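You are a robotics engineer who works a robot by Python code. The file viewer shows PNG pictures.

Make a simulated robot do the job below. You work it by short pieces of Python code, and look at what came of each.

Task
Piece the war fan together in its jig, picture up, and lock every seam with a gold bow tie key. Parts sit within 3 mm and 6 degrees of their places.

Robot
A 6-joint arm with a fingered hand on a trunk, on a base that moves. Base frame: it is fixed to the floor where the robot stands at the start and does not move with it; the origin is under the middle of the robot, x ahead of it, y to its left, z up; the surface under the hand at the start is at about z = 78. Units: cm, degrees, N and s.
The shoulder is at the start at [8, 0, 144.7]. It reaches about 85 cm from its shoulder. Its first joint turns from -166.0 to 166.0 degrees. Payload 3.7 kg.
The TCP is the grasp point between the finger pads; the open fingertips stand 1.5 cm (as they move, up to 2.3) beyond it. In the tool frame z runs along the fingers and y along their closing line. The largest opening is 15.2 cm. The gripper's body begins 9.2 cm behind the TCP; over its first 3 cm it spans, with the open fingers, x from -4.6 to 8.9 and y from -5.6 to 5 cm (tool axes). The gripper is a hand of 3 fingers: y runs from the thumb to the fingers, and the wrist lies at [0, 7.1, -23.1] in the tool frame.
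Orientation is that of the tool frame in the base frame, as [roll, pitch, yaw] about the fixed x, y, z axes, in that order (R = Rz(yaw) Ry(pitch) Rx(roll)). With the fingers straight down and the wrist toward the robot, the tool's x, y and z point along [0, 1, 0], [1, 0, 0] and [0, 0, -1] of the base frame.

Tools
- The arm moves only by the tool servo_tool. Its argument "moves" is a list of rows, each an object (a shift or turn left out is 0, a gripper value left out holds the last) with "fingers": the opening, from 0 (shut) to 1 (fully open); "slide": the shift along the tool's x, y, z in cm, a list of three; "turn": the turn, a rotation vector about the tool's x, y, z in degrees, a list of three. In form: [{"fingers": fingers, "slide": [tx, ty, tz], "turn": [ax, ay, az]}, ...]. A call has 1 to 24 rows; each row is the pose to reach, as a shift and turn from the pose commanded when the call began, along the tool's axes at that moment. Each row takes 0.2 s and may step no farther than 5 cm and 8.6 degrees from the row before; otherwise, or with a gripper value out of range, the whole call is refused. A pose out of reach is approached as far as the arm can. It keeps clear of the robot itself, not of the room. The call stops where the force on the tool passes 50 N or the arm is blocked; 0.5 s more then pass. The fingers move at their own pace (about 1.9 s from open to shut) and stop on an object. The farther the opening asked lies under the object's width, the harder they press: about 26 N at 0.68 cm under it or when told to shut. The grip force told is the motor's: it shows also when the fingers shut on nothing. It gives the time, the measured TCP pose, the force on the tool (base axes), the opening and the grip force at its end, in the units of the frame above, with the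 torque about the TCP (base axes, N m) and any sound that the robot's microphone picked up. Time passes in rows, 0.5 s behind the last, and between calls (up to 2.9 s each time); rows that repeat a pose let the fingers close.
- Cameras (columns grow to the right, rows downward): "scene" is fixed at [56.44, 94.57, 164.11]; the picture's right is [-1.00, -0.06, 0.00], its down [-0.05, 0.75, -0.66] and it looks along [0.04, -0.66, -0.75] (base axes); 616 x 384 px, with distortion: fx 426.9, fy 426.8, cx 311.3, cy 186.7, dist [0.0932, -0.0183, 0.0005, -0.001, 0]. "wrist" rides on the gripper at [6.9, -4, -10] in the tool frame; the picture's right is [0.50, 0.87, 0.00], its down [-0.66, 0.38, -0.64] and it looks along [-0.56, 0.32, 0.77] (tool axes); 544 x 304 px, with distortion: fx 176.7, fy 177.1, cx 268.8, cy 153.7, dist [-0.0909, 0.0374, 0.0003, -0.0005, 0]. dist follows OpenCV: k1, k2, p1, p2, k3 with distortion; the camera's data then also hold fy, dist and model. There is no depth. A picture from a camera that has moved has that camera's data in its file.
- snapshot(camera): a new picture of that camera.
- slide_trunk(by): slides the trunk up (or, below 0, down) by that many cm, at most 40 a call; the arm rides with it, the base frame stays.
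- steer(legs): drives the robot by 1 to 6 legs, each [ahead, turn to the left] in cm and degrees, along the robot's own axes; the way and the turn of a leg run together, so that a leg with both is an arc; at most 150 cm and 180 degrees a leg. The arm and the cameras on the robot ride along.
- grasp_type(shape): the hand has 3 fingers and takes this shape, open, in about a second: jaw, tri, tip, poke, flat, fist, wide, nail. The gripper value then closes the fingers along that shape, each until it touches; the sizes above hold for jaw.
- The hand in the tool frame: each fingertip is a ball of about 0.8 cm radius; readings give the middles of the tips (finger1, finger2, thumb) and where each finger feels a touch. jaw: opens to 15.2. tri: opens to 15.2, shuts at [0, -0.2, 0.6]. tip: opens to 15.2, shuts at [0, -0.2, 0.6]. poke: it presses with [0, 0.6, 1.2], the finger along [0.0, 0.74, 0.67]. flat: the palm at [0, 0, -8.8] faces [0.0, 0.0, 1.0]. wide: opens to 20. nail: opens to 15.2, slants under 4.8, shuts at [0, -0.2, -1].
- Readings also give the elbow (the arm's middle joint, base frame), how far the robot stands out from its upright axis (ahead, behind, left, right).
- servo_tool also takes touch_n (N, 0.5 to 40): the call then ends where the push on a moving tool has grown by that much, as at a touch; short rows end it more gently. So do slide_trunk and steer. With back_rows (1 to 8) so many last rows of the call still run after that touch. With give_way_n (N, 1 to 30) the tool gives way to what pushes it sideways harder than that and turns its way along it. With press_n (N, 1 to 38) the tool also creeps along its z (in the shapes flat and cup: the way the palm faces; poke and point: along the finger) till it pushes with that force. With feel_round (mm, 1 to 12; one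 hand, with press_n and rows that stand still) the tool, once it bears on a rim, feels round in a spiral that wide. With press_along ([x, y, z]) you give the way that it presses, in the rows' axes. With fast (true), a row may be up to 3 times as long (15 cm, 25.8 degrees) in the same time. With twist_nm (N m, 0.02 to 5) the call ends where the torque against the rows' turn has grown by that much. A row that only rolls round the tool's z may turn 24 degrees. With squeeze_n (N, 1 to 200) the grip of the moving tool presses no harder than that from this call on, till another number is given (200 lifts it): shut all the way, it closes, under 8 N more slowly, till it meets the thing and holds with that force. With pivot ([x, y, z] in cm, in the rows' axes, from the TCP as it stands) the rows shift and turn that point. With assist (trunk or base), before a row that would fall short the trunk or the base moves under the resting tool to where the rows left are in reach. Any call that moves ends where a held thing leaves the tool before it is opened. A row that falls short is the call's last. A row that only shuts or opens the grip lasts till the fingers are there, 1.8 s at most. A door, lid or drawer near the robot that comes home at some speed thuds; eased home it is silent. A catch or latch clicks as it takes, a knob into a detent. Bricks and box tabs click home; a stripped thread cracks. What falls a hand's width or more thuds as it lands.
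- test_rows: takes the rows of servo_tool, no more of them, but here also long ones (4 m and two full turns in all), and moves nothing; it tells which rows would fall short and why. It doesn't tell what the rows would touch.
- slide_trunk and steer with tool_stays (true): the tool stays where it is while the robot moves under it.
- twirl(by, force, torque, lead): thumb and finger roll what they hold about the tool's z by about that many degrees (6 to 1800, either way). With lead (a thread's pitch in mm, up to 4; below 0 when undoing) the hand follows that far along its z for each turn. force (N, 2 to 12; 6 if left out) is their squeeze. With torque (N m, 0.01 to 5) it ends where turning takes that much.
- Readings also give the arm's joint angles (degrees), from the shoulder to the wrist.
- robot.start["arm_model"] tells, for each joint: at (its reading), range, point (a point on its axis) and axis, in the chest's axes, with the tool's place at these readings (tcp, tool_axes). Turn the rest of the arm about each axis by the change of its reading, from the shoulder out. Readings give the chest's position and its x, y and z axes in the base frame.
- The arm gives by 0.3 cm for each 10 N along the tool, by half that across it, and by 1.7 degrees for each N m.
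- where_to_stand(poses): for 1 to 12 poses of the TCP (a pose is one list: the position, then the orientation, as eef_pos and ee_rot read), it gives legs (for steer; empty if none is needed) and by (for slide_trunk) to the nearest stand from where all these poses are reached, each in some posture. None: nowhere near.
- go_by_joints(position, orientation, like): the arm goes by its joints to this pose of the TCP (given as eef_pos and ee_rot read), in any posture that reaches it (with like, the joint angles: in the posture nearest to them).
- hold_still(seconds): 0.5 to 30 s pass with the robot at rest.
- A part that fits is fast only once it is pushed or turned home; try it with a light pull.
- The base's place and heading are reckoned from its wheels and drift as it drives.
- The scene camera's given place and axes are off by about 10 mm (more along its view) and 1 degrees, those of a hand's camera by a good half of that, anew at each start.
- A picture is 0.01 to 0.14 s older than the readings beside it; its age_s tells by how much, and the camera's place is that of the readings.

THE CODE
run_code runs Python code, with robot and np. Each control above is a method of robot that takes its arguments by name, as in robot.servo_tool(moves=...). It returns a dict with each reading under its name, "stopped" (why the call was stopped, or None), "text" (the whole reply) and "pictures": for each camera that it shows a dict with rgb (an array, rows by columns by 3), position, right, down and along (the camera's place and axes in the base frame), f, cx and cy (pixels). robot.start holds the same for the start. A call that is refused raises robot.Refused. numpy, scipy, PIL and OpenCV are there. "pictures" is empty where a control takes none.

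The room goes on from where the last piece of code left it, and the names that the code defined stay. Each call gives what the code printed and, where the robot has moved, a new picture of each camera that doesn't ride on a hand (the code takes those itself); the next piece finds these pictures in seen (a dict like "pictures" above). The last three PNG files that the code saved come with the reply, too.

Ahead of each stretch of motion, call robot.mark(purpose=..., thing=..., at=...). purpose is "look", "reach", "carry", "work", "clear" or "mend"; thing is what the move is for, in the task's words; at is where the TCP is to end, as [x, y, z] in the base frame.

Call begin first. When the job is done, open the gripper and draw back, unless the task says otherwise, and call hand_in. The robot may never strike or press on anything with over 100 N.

Request:
begin()

```text
The code runs in /workdir/runs/start0.
time: 0.0
eef_pos: [52.29, -11.41, 92.25]
ee_rot: [180.0, 0.0, 90.0]
wrist_force: [1.4, -0.6, -0.4]
torque: [0.01, 0.01, 0.0]
gripper_width: 15.2
grip_force: 0.0
shape: jaw
fingertips: [[7.3, 4.14, 0.61], [-7.23, 4.15, 0.58], [0.07, -8.35, 0.56]]
joint angles: [12.5, 49.2, 0.0, 26.9, -8.9, -115.2, -13.5]
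elbow: [35.43, -6.19, 124.99]
trunk travel left (down, up): [-80.7, 3.3]
robot x, y, heading: [-0.07, -0.07, 0.1]
stands out: [65.1, 26.8, 30.4, 30.4]
chest position: [-0.01, -0.03, 144.72]
chest axes: [[1.0, 0.0, 0.0], [0.0, 1.0, 0.0], [0.0, 0.0, 1.0]]
at 0 s; pictures: scene
```

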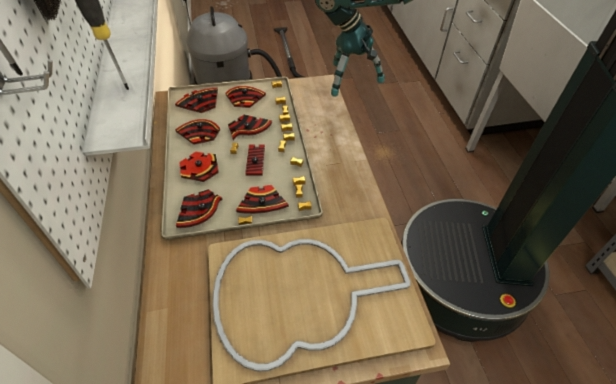

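```python
import numpy as np, cv2, os
from PIL import Image
print(os.getcwd())
print({k:(v if k not in('pictures','text') else None) for k,v in robot.start.items()})
s=robot.snapshot(camera='scene')
print(s.keys())
p=s['pictures']['scene']
print({k:v for k,v in p.items() if k!='rgb'})
im=Image.fromarray(p['rgb']); im.resize((616*3,384*3),Image.LANCZOS).save('scene0.png')
w=robot.snapshot(camera='wrist')
p=w['pictures']['wrist']
print({k:v for k,v in p.items() if k!='rgb'})
im=Image.fromarray(p['rgb']); im.resize((544*3,304*3),Image.LANCZOS).save('wrist0.png')
```

```text
/workdir/runs/start0
{'stopped': None, 'text': None, 'time': 0.0, 'eef_pos': [52.29, -11.41, 92.25], 'ee_rot': [180.0, 0.0, 90.0], 'wrist_force': [1.4, -0.6, -0.4], 'torque': [0.01, 0.01, 0.0], 'gripper_width': 15.2, 'grip_force': 0.0, 'shape': 'jaw', 'fingertips': [[7.3, 4.14, 0.61], [-7.23, 4.15, 0.58], [0.07, -8.35, 0.56]], 'joint angles': [12.5, 49.2, 0.0, 26.9, -8.9, -115.2, -13.5], 'elbow': [35.43, -6.19, 124.99], 'trunk travel left (down, up)': [-80.7, 3.3], 'robot x, y, heading': [-0.07, -0.07, 0.1], 'stands out': [65.1, 26.8, 30.4, 30.4], 'chest position': [-0.01, -0.03, 144.72], 'chest axes': [[1.0, 0.0, 0.0], [0.0, 1.0, 0.0], [0.0, 0.0, 1.0]], 'pictures': None, 'arm_model': {'at': [12.52, 49.2, 0.0, 26.91, -8.86, -115.17, -13.45], 'range': [[-164.0, 164.0], [-66.0, 124.0], [0.0, 0.0], [2.0, 147.0], [-164.0, 164.0], [-115.0, 55.0], [-172.0, 172.0]], 'point': [[7.99, 0.01, 9.83], [7.99, 0.01, 0.01], [15.56, -1.67, -6.68], [35.45, -6.09, -19.64], [42.57, -7.67, -25.05], [59.43, -11.42, -29.33], [54.93, -11.42, -34.69]], 'axis': [[0.0, 0.0, -1.0], [-0.2168, -0.9762, 0.0], [0.0, 0.0, 0.0], [-0.2168, -0.9762, 0.0], [0.9477, -0.2105, -0.2401], [-0.1781, -0.9726, 0.1496], [-0.6428, -0.0001, -0.766]],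 'slides': [False, False, False, False, False, False, False], 'tcp': [52.36, -11.42, -52.38], 'tool_axes': [[0.0, 1.0, 0.0], [1.0, 0.0, 0.0], [0.0, 0.0, -1.0]]}}
dict_keys(['stopped', 'text', 'taken', 'pictures'])
{'position': array([ 56.44,  94.57, 164.11]), 'right': array([-0.9981, -0.0609,  0.    ]), 'down': array([-0.0458,  0.7506, -0.6592]), 'along': array([ 0.0402, -0.6579, -0.752 ]), 'f': 426.9, 'cx': 311.3, 'cy': 186.7, 'fy': 426.8, 'dist': array([ 0.0932, -0.0183,  0.0005, -0.001 ,  0.    ]), 'model': 'radial', 'age_s': 0.045}
{'position': array([ 48.52,  -4.47, 102.26]), 'right': array([ 8.659e-01,  5.001e-01, -8.000e-04]), 'down': array([ 0.3834, -0.6629,  0.6431]), 'along': array([ 0.3212, -0.5572, -0.7657]), 'f': 176.7, 'cx': 268.8, 'cy': 153.7, 'fy': 177.1, 'dist': array([-0.0909,  0.0374,  0.0003, -0.0005,  0.    ]), 'model': 'radial', 'age_s': 0.03}
at 0 s; pictures: scene0.png, wrist0.png
```

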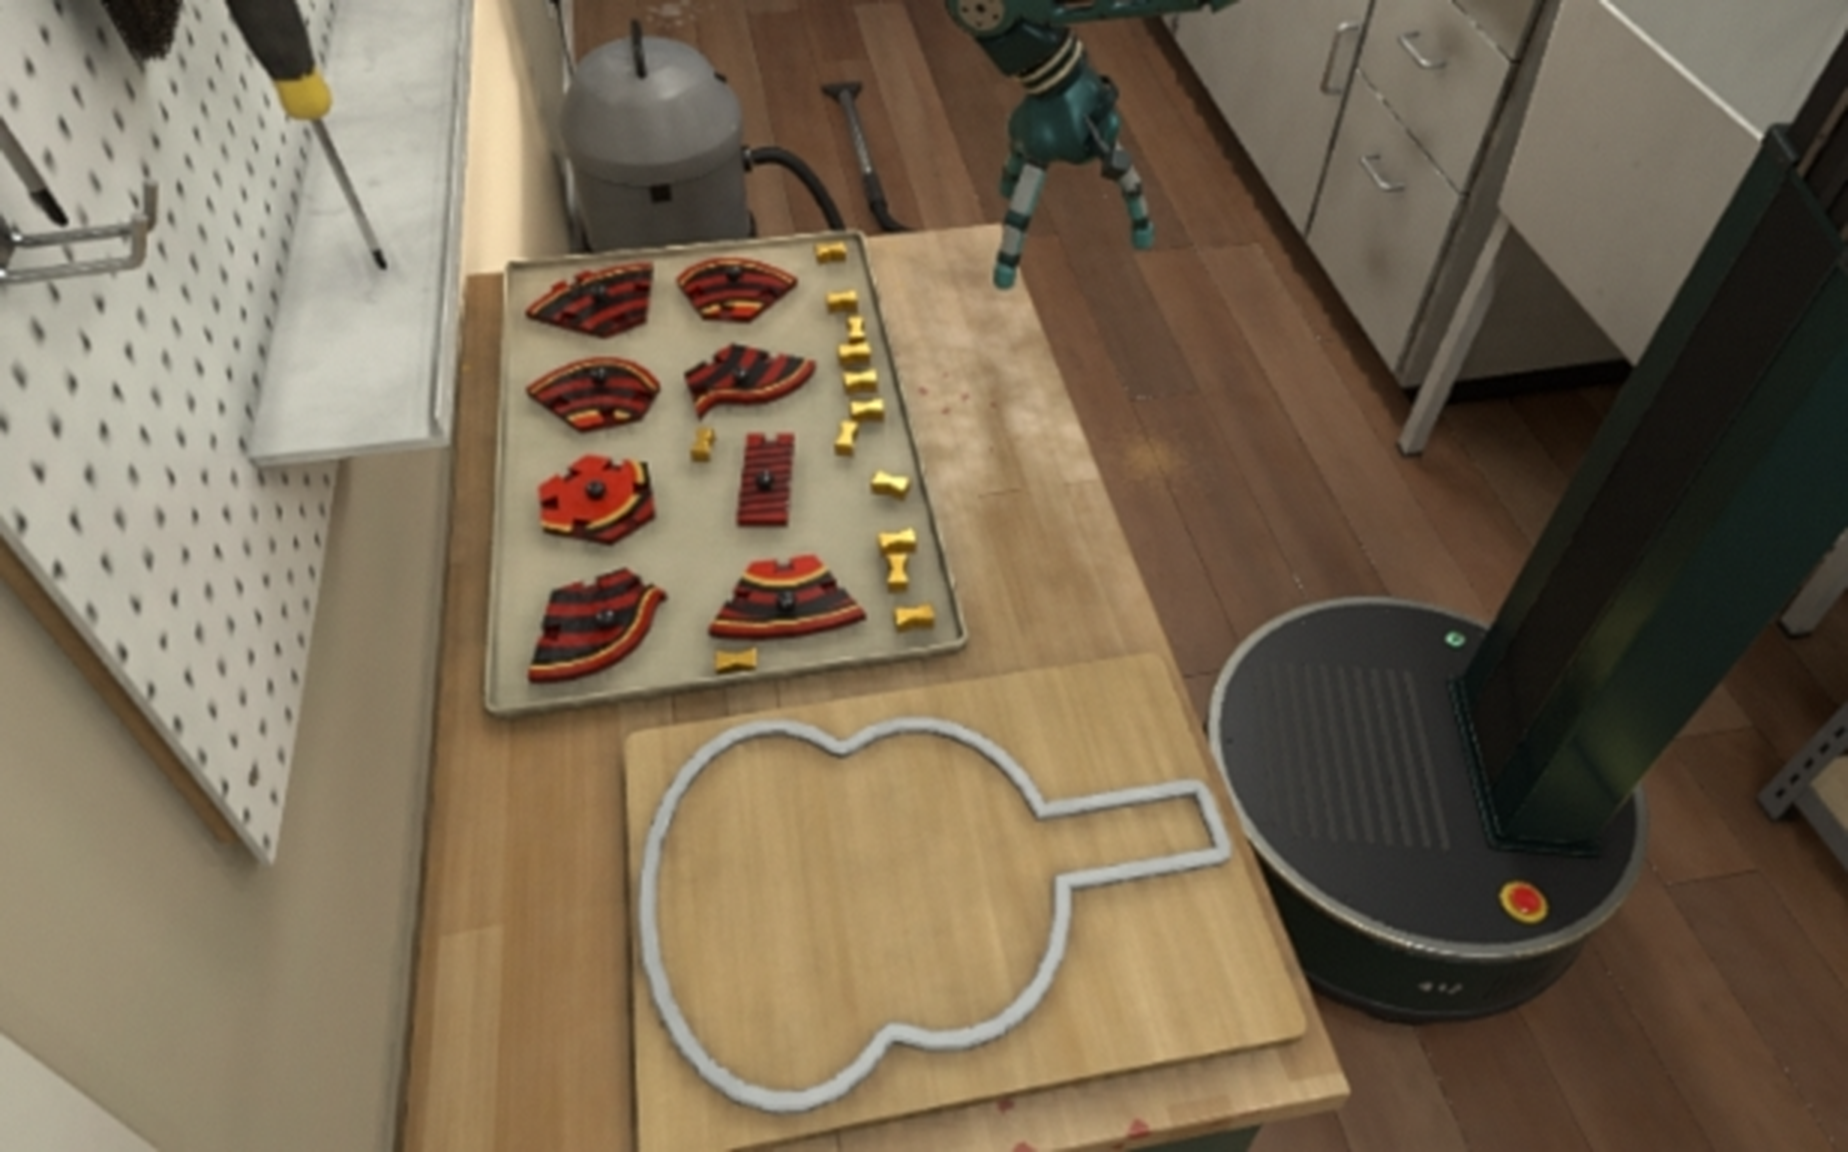

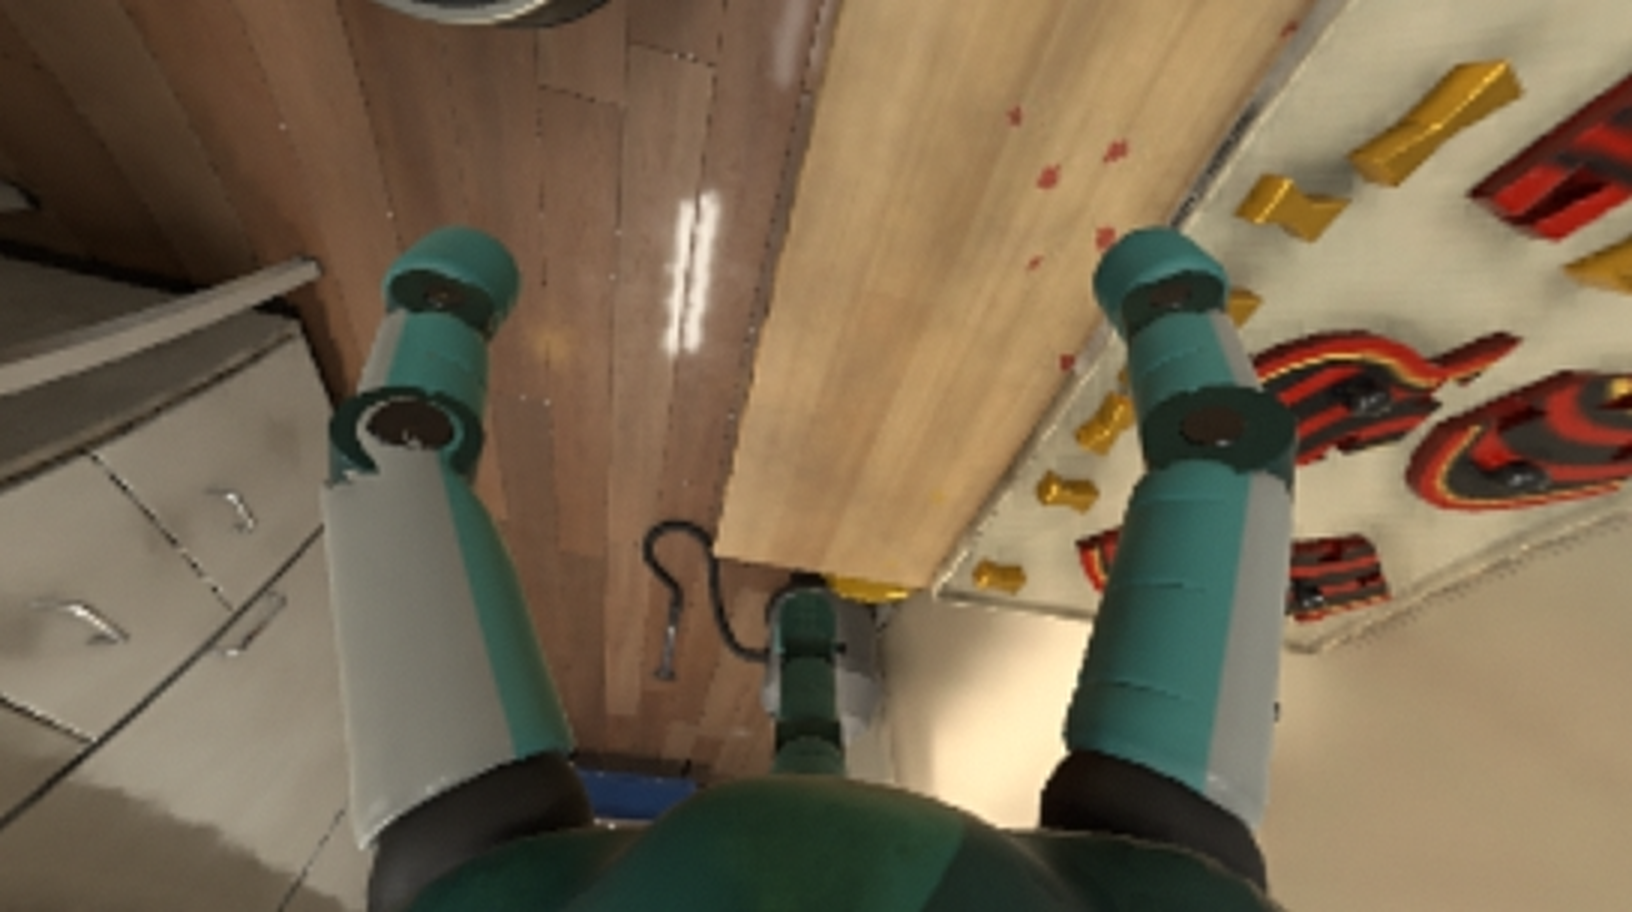

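```python
def K_of(p): return np.array([[p['f'],0,p['cx']],[0,p.get('fy',p['f']),p['cy']],[0,0,1.]])
def Rc_of(p):
    R=np.array([p['right'],p['down'],p['along']],float)
    U,S,Vt=np.linalg.svd(R); return U@Vt
def proj(p,P):
    P=np.asarray(P,float); sh=P.shape[:-1]
    Q=(P.reshape(-1,3)-np.array(p['position']))@Rc_of(p).T
    z=np.where(Q[:,2]>1e-3,Q[:,2],1e-3)
    x=Q[:,0]/z;y=Q[:,1]/z
    k1,k2,p1,p2,k3=p['dist']
    r2=x*x+y*y; rad=1+k1*r2+k2*r2**2+k3*r2**3
    xd=x*rad+2*p1*x*y+p2*(r2+2*x*x); yd=y*rad+p1*(r2+2*y*y)+2*p2*x*y
    uv=np.stack([p['f']*xd+p['cx'],p['fy']*yd+p['cy']],-1)
    uv[(Q[:,2]<=1e-3)|(r2>6)]=-1e4
    return uv.reshape(sh+(2,))
def ray(p,uv):
    uv=np.asarray(uv,float); sh=uv.shape[:-1]; uv=uv.reshape(-1,2)
    xd=(uv[:,0]-p['cx'])/p['f']; yd=(uv[:,1]-p['cy'])/p['fy']
    k1,k2,p1,p2,k3=p['dist']; x=xd.copy();y=yd.copy()
    for i in range(60):
        r2=x*x+y*y; rad=1+k1*r2+k2*r2**2+k3*r2**3
        ex=x*rad+2*p1*x*y+p2*(r2+2*x*x)-xd; ey=y*rad+p1*(r2+2*y*y)+2*p2*x*y-yd
        x-=0.6*ex; y-=0.6*ey
    d=np.stack([x,y,np.ones_like(x)],-1)@Rc_of(p)
    return d.reshape(sh+(3,))
def unproj(p,uv,z):
    d=ray(p,uv); o=np.array(p['position'])
    t=(z-o[2])/d[...,2]
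    return o+d*t[...,None]
def ortho(p,z,x0,x1,y0,y1,s=20,rgb=None,grid=0,interp=cv2.INTER_CUBIC):
    # picture: up = +x, left = +y
    xs=x1-(np.arange(int(round((x1-x0)*s)))+.5)/s; ys=y1-(np.arange(int(round((y1-y0)*s)))+.5)/s
    X,Y=np.meshgrid(xs,ys,indexing='ij')
    uv=proj(p,np.stack([X,Y,np.full_like(X,z)],-1)).astype(np.float32)
    im=cv2.remap((p['rgb'] if rgb is None else rgb),uv[...,0],uv[...,1],interp)
    if grid:
        im=np.ascontiguousarray(np.clip(im,0,255).astype(np.uint8))
        for x in np.arange(np.ceil(x0/grid)*grid,x1,grid):
            r=int((x1-x)*s); cv2.line(im,(0,r),(12,r),(0,255,255),1); cv2.putText(im,'%g'%x,(14,r+4),0,0.45,(0,255,255),1)
            for y in np.arange(np.ceil(y0/grid)*grid,y1,grid):
                c=int((y1-y)*s); cv2.circle(im,(c,r),1,(0,255,255),-1)
        for y in np.arange(np.ceil(y0/grid)*grid,y1,grid):
            c=int((y1-y)*s); cv2.line(im,(c,0),(c,12),(0,255,255),1); cv2.putText(im,'%g'%y,(c-8,26),0,0.45,(0,255,255),1)
    return im
def save(im,name,scale=1):
    im=np.clip(im,0,255).astype(np.uint8)
    I=Image.fromarray(im)
    if scale!=1: I=I.resize((int(I.width*scale),int(I.height*scale)),Image.LANCZOS)
    I.save(name)
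def avgsnap(cam,n=6):
    ps=[robot.snapshot(camera=cam)['pictures'][cam] for i in range(n)]
    p=dict(ps[-1]); p['rgb']=np.mean([q['rgb'].astype(np.float32) for q in ps],0).astype(np.float32)
    p['sd']=np.std([q['rgb'].astype(np.float32) for q in ps],0).mean()
    return p
S0=avgsnap('scene',12); W0=avgsnap('wrist',8)
print(S0['sd'],W0['sd'])
save(ortho(S0,79,35,100,-45,65,s=15,grid=5),'o1.png')
save(ortho(S0,79,52,95,-40,25,s=26,grid=5),'o2.png')
```

```text
0.7356672 4.762692
at 0 s; pictures: o1.png, o2.png
```

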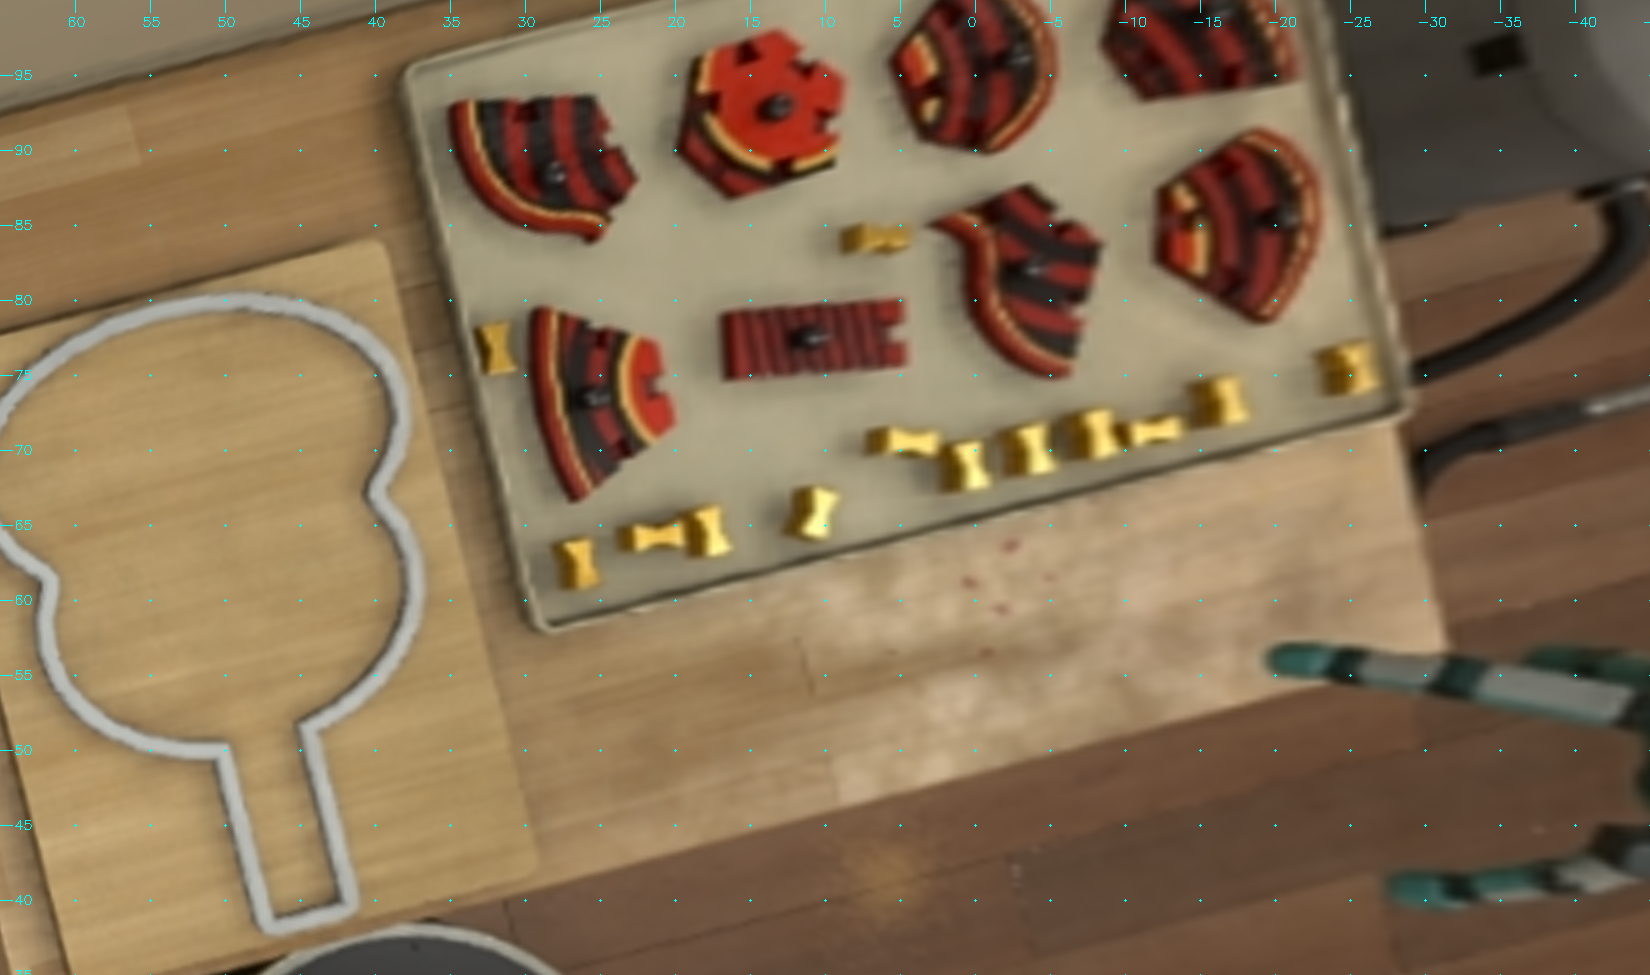

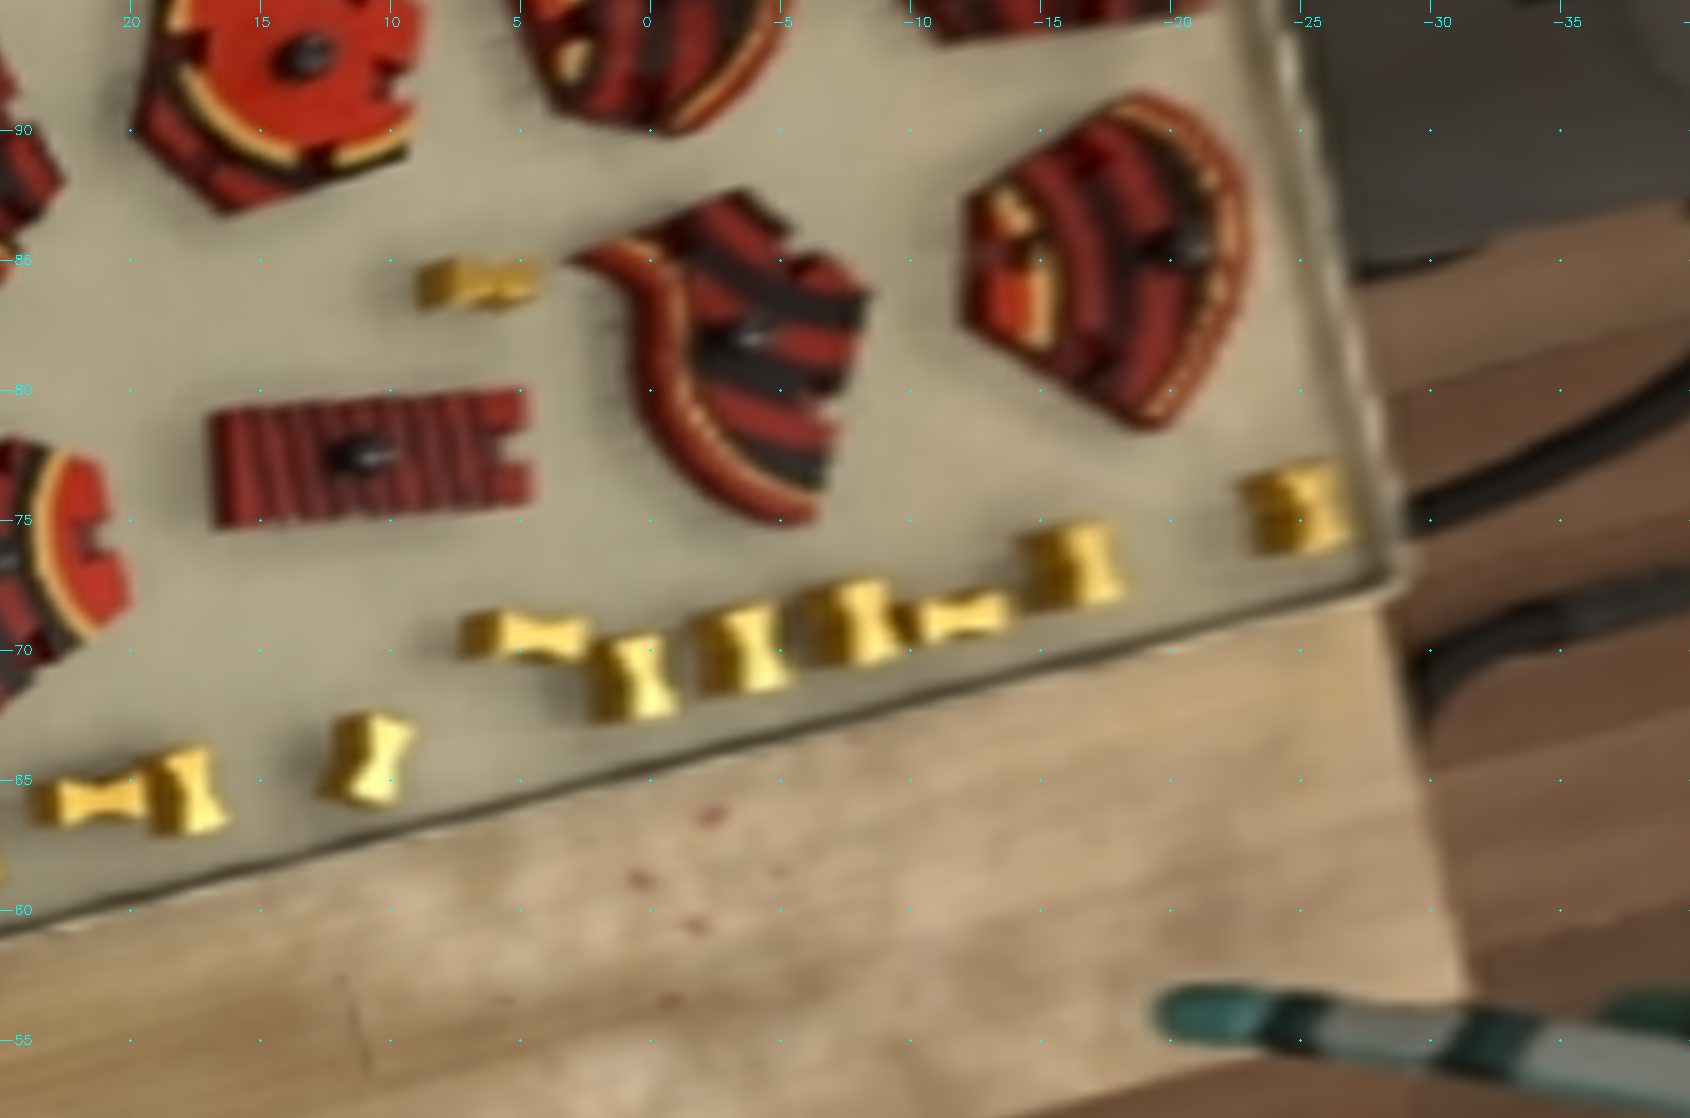

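```python
save(ortho(S0,79,30,112,-35,78,s=15,grid=5),'o1.png')
save(ortho(S0,79,58,106,-30,40,s=25,grid=5),'o2.png')
save(S0['rgb'][70:245,155:330],'c1.png',7)
```

```text
at 0 s; pictures: o1.png, o2.png, c1.png
```

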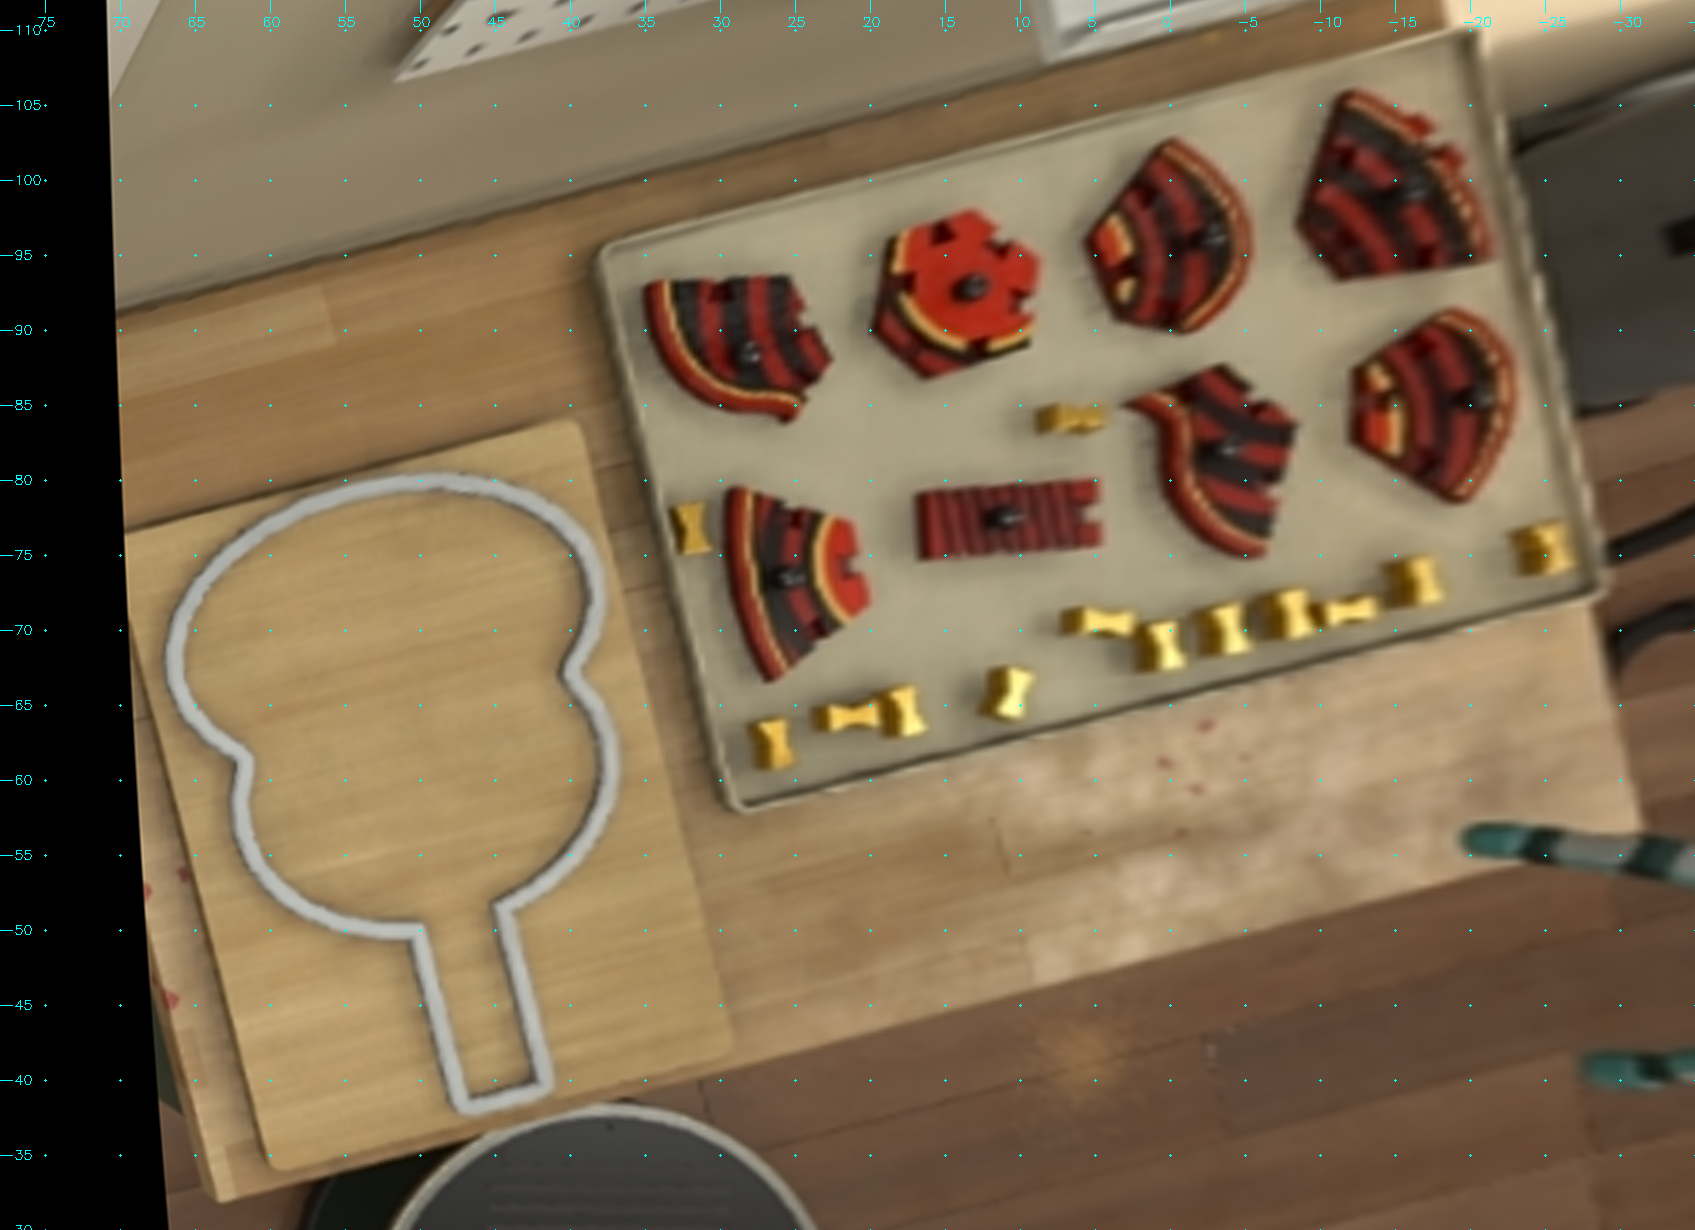

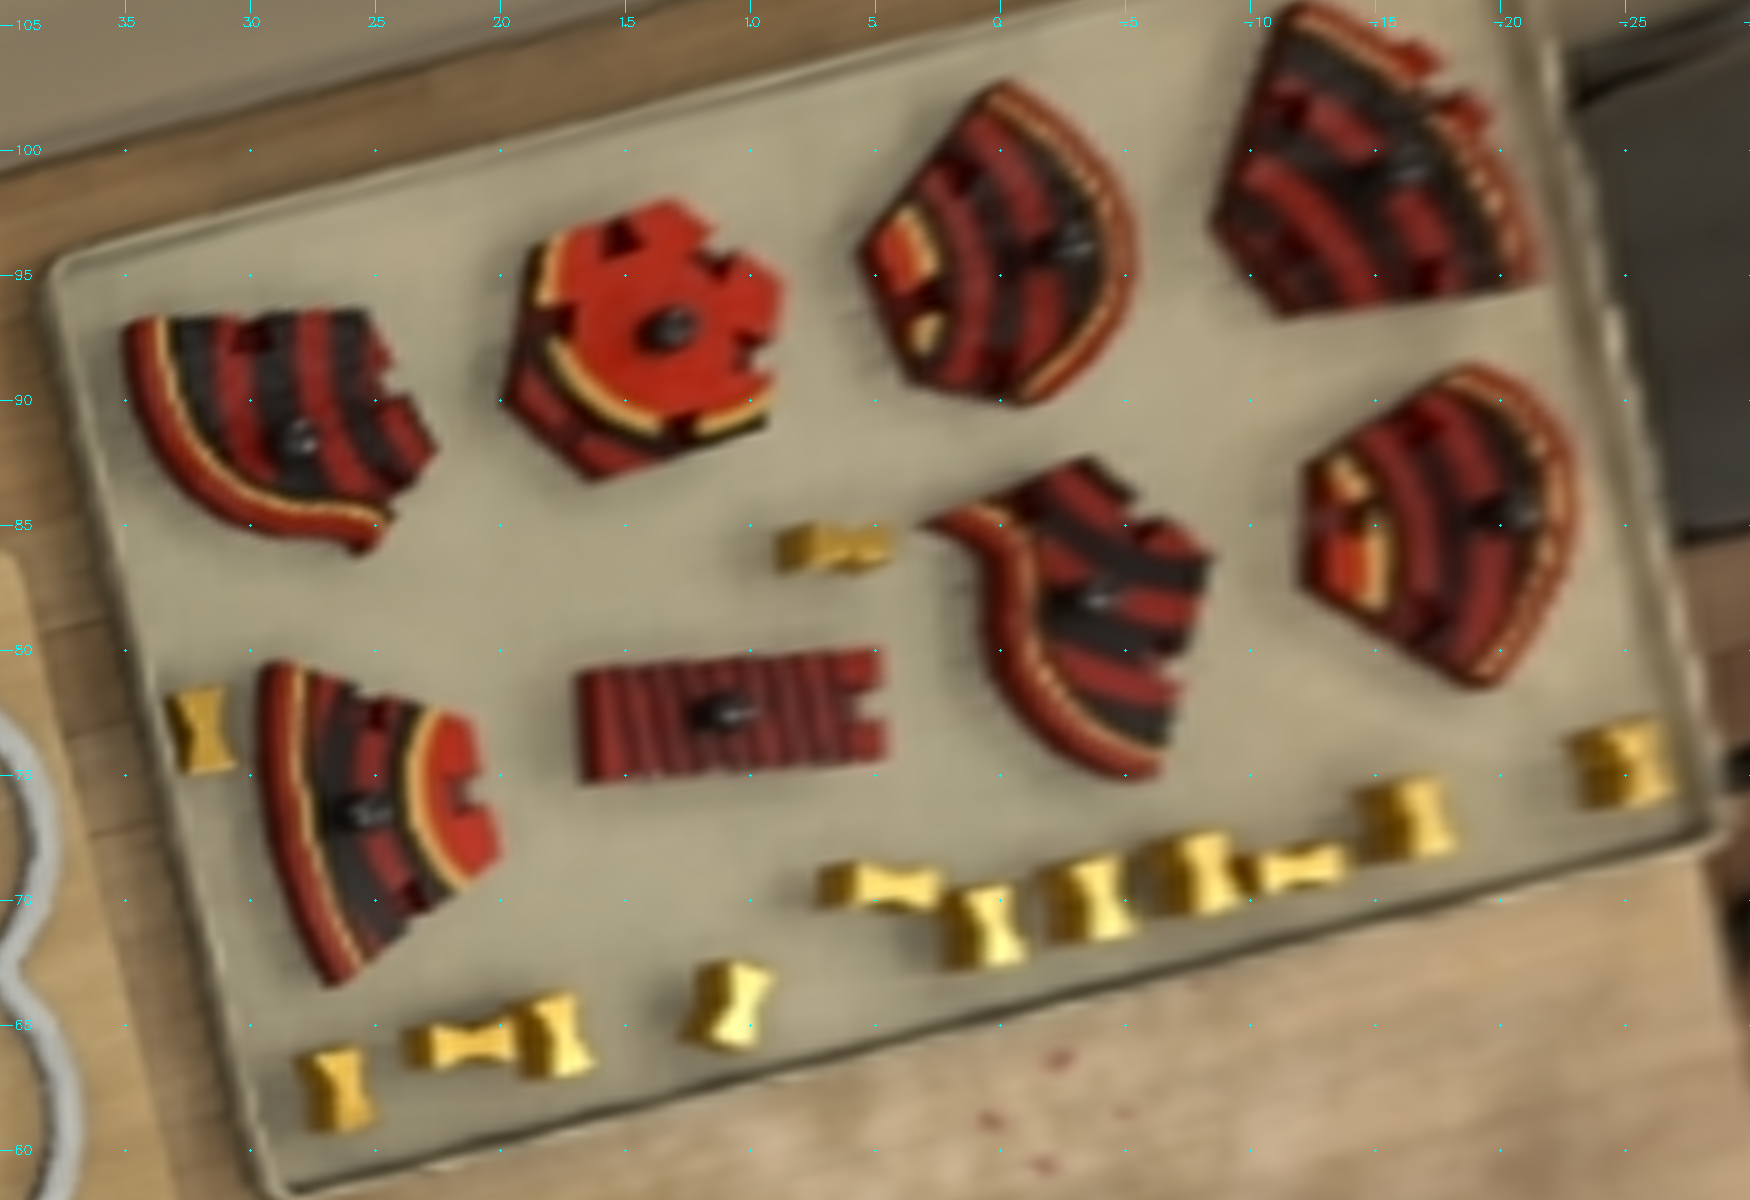

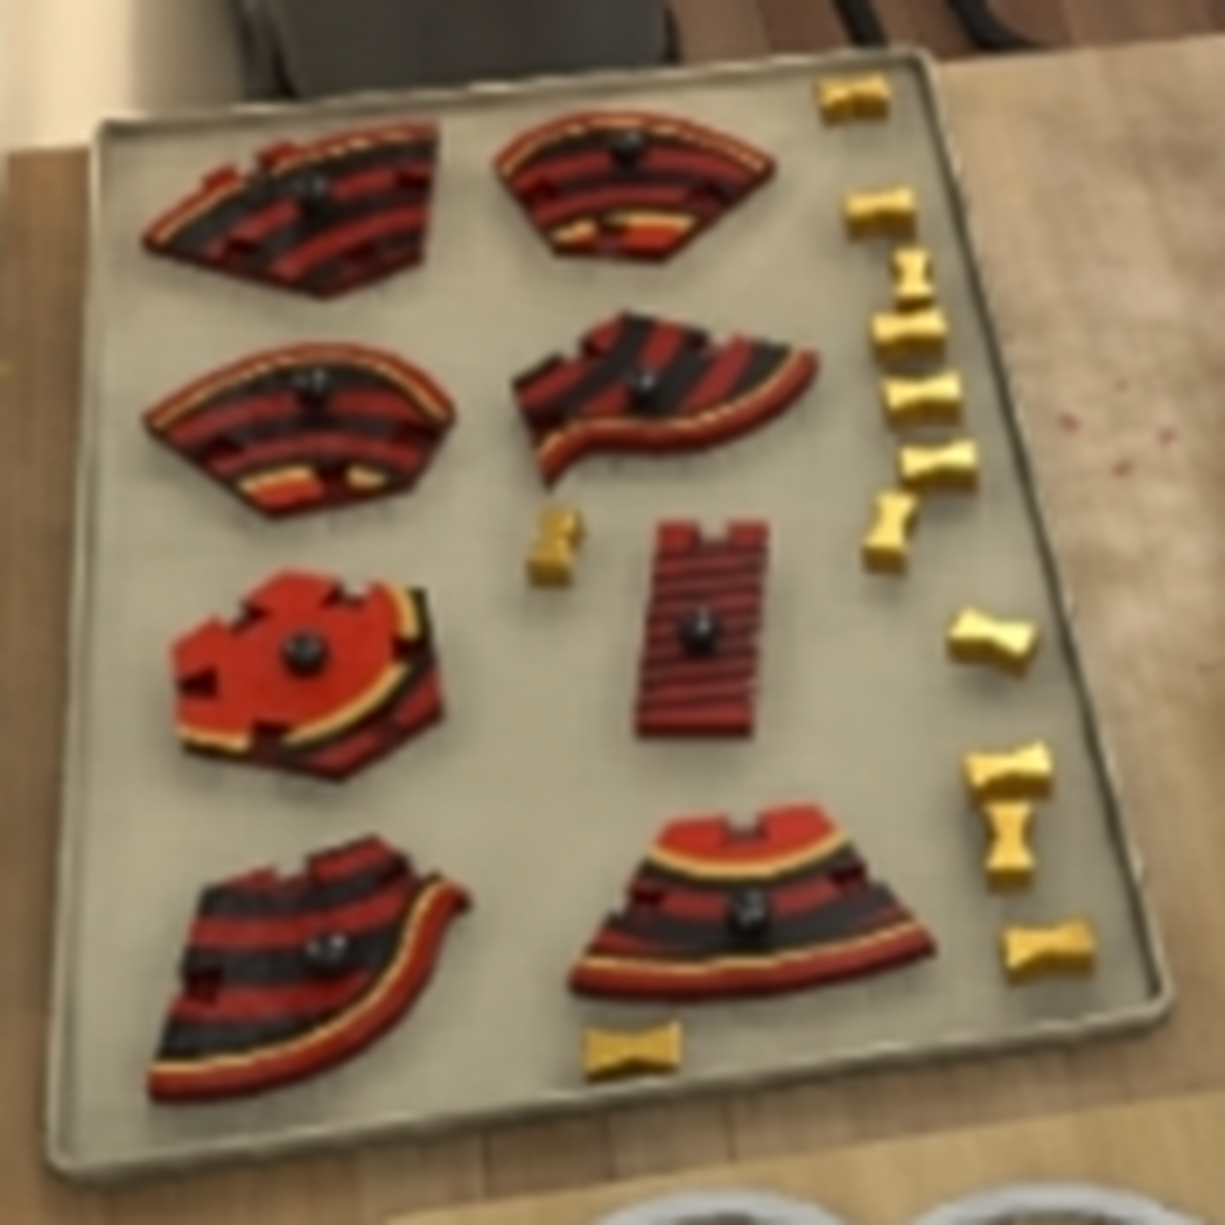

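```python
from scipy.spatial.transform import Rotation as Rot
from scipy.optimize import least_squares
AM=robot.start['arm_model']
Q0=np.array(AM['at']); RNG=np.array(AM['range']); PT=np.array(AM['point']); AX=np.array(AM['axis'])
print(AM.keys())
def rv(a,deg): return Rot.from_rotvec(np.array(a,float)*np.radians(deg)).as_matrix()
def Rrpy(r): return Rot.from_euler('xyz',r,degrees=True).as_matrix()
def rpy(R): return Rot.from_matrix(R).as_euler('xyz',degrees=True)
def Rz(d): 
    c,s=np.cos(np.radians(d)),np.sin(np.radians(d)); return np.array([[c,-s,0],[s,c,0],[0,0,1.]])
R0=np.array(AM['tool_axes']).T
def fk(q,allp=False):
    R=np.eye(3);t=np.zeros(3);pts=[]
    for i in range(7):
        pts.append(R@PT[i]+t)
        if i==2: continue
        Ri=rv(AX[i]/np.linalg.norm(AX[i]),q[i]-Q0[i])
        t=t+R@(PT[i]-Ri@PT[i]); R=R@Ri
    p=R@np.array(AM['tcp'])+t
    return (p,R@R0,np.array(pts)) if allp else (p,R@R0)
print(np.round(fk([0,0,0,0,0,0,0],True)[2],2),np.round(fk([0]*7)[0],2),np.round(fk([0]*7)[1],3))
# table edges
for nm,uv,z in [('front-right',(1018/3,224/3),78),('front-left top',(1347/3,1088/3),78),('back a',(470/3,275/3),78),('back b',(408/3,1140/3),78)]:
    P=unproj(S0,uv,z); print(nm,P.round(1))
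save(S0['rgb'][0:300,0:200],'c1.png',4)
save(S0['rgb'][180:384,330:616],'c2.png',5)
```

```text
dict_keys(['at', 'range', 'point', 'axis', 'slides', 'tcp', 'tool_axes'])
[[ 7.990e+00  1.000e-02  9.830e+00]
 [ 7.990e+00  1.000e-02  1.000e-02]
 [ 7.990e+00  1.000e-02 -1.023e+01]
 [ 1.150e+01  1.000e-02 -3.412e+01]
 [ 7.990e+00  1.000e-02 -4.250e+01]
 [ 7.990e+00  1.000e-02 -6.030e+01]
 [ 7.980e+00  1.000e-02 -6.730e+01]] [ 1.739e+01  1.000e-02 -8.250e+01] [[-0.     0.766  0.643]
 [ 1.    -0.     0.   ]
 [ 0.     0.643 -0.766]]
front-right [ 54.5 -32.8  78. ]
front-left top [31.6 62.9 78. ]
back a [114.  -18.9  78. ]
back b [90.9 69.4 78. ]
at 0 s; pictures: c1.png, c2.png
```

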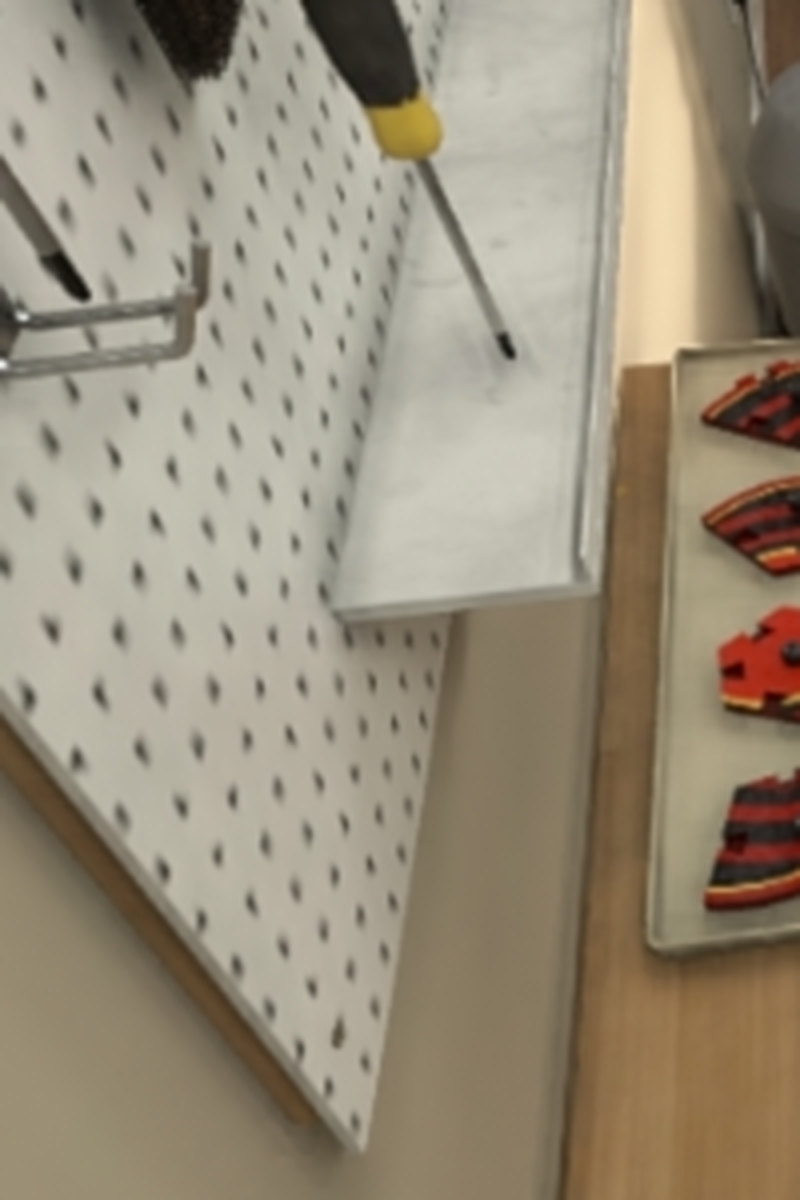

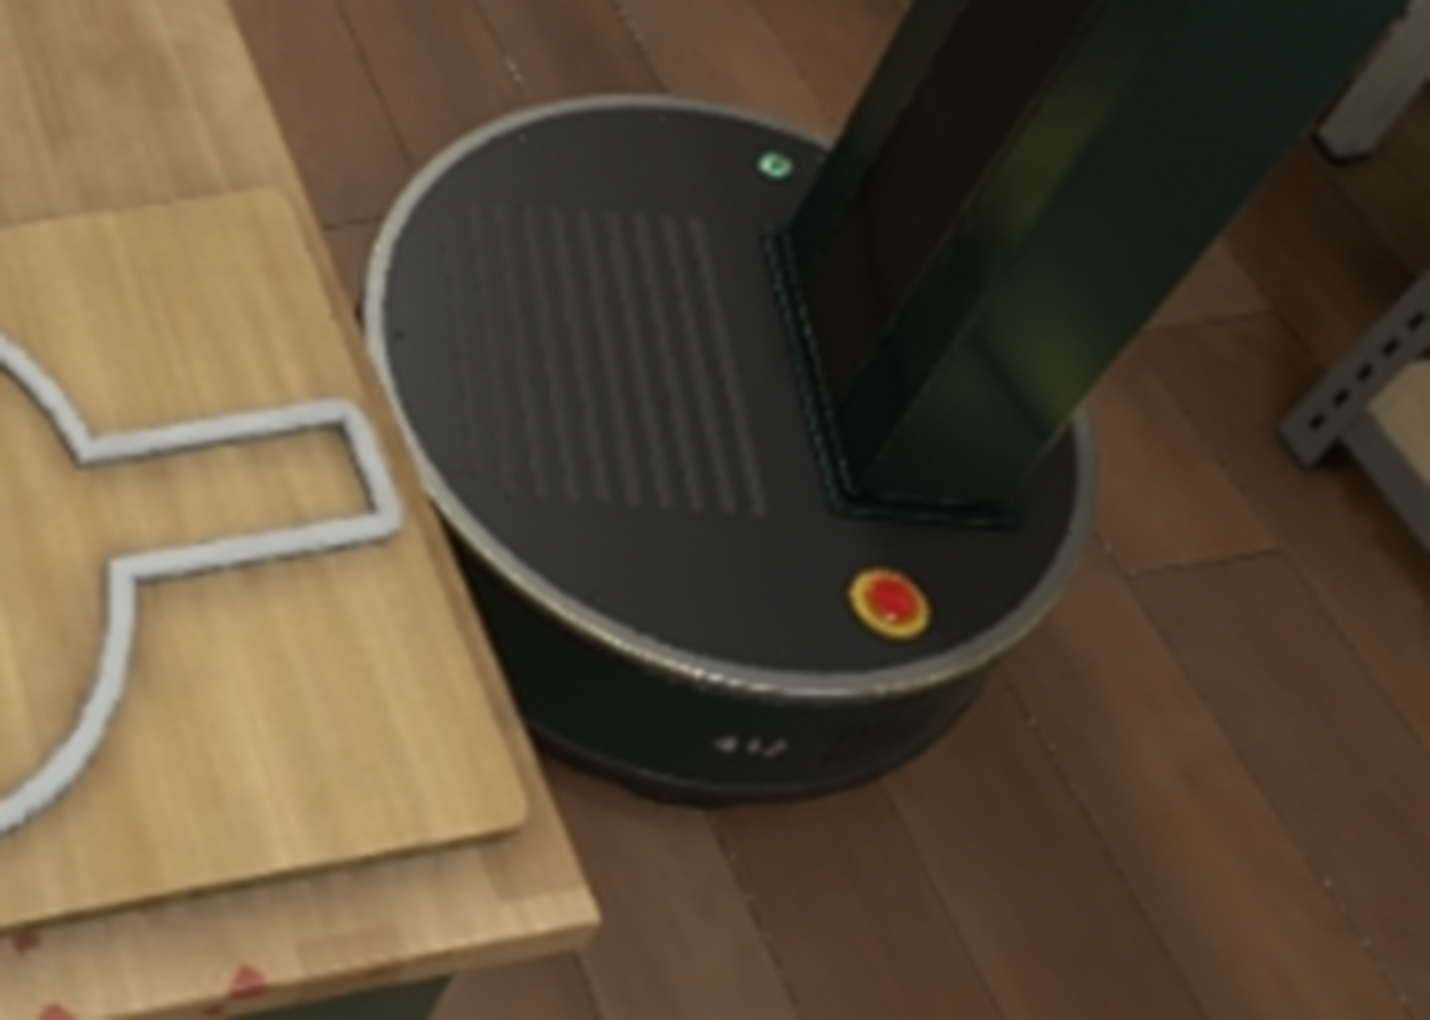

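```python
TH=13.46; RT=Rz(TH)
def uv_(P): return RT.T@np.array([P[0],P[1],P[2] if len(P)>2 else 0])
o=np.array(S0['position'])
def hit_u(px,u):
    d=ray(S0,px); t=(u-uv_(o)[0])/uv_(d)[0]; return o+t*d
for u in (104,106):
    A=hit_u((335/4,612/4),u); print('shelf back',uv_(A).round(1)); B=unproj(S0,(597/4,592/4),A[2]); print('front',uv_(B).round(1)); 
    print('pegboard corner',uv_(hit_u((360/4,1150/4),u)).round(1))
for v in (50,48,45):
    d=ray(S0,(330+447/5,180+980/5)); t=(v-uv_(o)[1])/uv_(d)[1]; print('green',uv_(o+t*d).round(1))
print(uv_([31.6,62.9,78]),uv_([54.5,-32.8,78]))
for name,ps in {'B':[[99.5,-15.5,81,180,0,y] for y in (0,)],
  'B-60':[[99.5,-15.5,81,180,0,y] for y in (-60,)],
  'B90':[[99.5,-15.5,81,180,0,y] for y in (90,)],
  'all':[[99.5,-15.5,81,180,0,-60],[68,62,81,180,0,0],[45,45,81,180,0,0],[76,49,81,180,0,0],[75,-24,81,180,0,0]]}.items():
    try:
        r=robot.where_to_stand(poses=ps); print(name,r)
    except robot.Refused as e: print(name,e)
```

```text
shelf back [104.   23.2 115.1]
front [ 94.1  23.7 115.1]
pegboard corner [104.   41.6 104.7]
shelf back [106.   19.1 111.5]
front [ 95.3  19.6 111.5]
pegboard corner [106.   38.8 100.3]
green [46.4 50.  59.1]
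green [44.2 48.  51.8]
green [41.1 45.  40.9]
[45.37304266 53.81688397 78.        ] [ 45.36828987 -44.58484355  78.        ]
B {'stopped': None, 'text': 'legs: [[0.0, -45.0], [95.46, 0.0], [0.0, 60.0]]\nby: -40.0', 'legs': [[0.0, -45.0], [95.46, 0.0], [0.0, 60.0]], 'by': -40.0, 'pictures': {}}
B-60 {'stopped': None, 'text': 'legs: [[0.0, -48.8], [79.73, 0.0], [0.0, 63.8]]\nby: -40.0', 'legs': [[0.0, -48.8], [79.73, 0.0], [0.0, 63.8]], 'by': -40.0, 'pictures': {}}
B90 {'stopped': None, 'text': 'legs: None\nby: None', 'legs': None, 'by': None, 'pictures': {}}
all {'stopped': None, 'text': 'legs: None\nby: None', 'legs': None, 'by': None, 'pictures': {}}
at 0 s; pictures: scene
```

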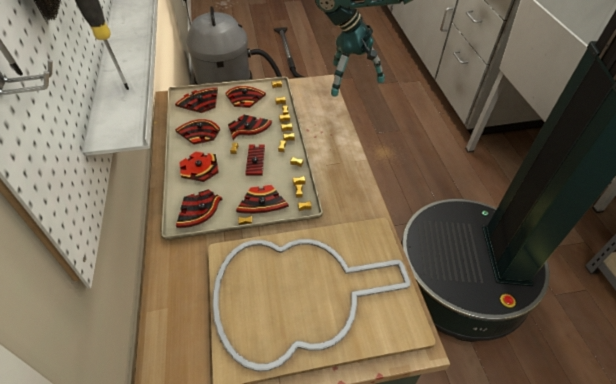

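```python
def stand(ps):
    r=robot.where_to_stand(poses=ps)
    if r['legs'] is None: return None
    x=y=h=0
    for a,t in r['legs']:
        if abs(t)<1e-6: x+=a*np.cos(np.radians(h)); y+=a*np.sin(np.radians(h))
        else: h+=t
    return uv_([x,y]).round(1)[:2],round(h-TH,1),r['by']
for nm,P in {'C':(93,13.5),'L':(88.5,28.5),'U':(96,-2),'B':(99.5,-15.5),'mid':(82,-3),'jig':(76,50),'jl':(68,61)}.items():
    for yaw in (-76,-30,20,60):
        print(nm,uv_(P).round(1)[:2],yaw,stand([[P[0],P[1],81,180,0,yaw]]))
```

```text
C [93.6 -8.5] -76 None
C [93.6 -8.5] -30 None
C [93.6 -8.5] 20 None
C [93.6 -8.5] 60 None
L [92.7  7.1] -76 (array([21.9, -5.2]), 1.5, -40.0)
L [92.7  7.1] -30 None
L [92.7  7.1] 20 None
L [92.7  7.1] 60 None
U [ 92.9 -24.3] -76 (array([ 22.2, -36.2]), -13.5, -40.0)
U [ 92.9 -24.3] -30 None
U [ 92.9 -24.3] 20 None
U [ 92.9 -24.3] 60 None
B [ 93.2 -38.2] -76 (array([ 37.1, -70.6]), 1.5, -40.0)
B [ 93.2 -38.2] -30 (array([ 37.1, -70.6]), 1.5, -40.0)
B [ 93.2 -38.2] 20 (array([ 49.9, -81.4]), 16.5, -40.0)
B [ 93.2 -38.2] 60 None
mid [ 79. -22.] -76 (array([21.9, -5.2]), -13.5, -30.0)
mid [ 79. -22.] -30 (array([ 20.1, -12.5]), -13.5, -40.0)
mid [ 79. -22.] 20 (array([ 22.2, -36.2]), -13.5, -30.0)
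mid [ 79. -22.] 60 None
jig [85.6 30.9] -76 (array([19.8, 18.4]), -13.5, -40.0)
jig [85.6 30.9] -30 (array([21.6, 25.7]), -13.5, -40.0)
jig [85.6 30.9] 20 None
jig [85.6 30.9] 60 None
jl [80.3 43.5] -76 (array([21.6, 25.7]), -13.5, -40.0)
jl [80.3 43.5] -30 (array([21.6, 25.7]), -13.5, -40.0)
jl [80.3 43.5] 20 (array([21.6, 25.7]), -13.5, -40.0)
jl [80.3 43.5] 60 None
at 0 s; pictures: scene
```

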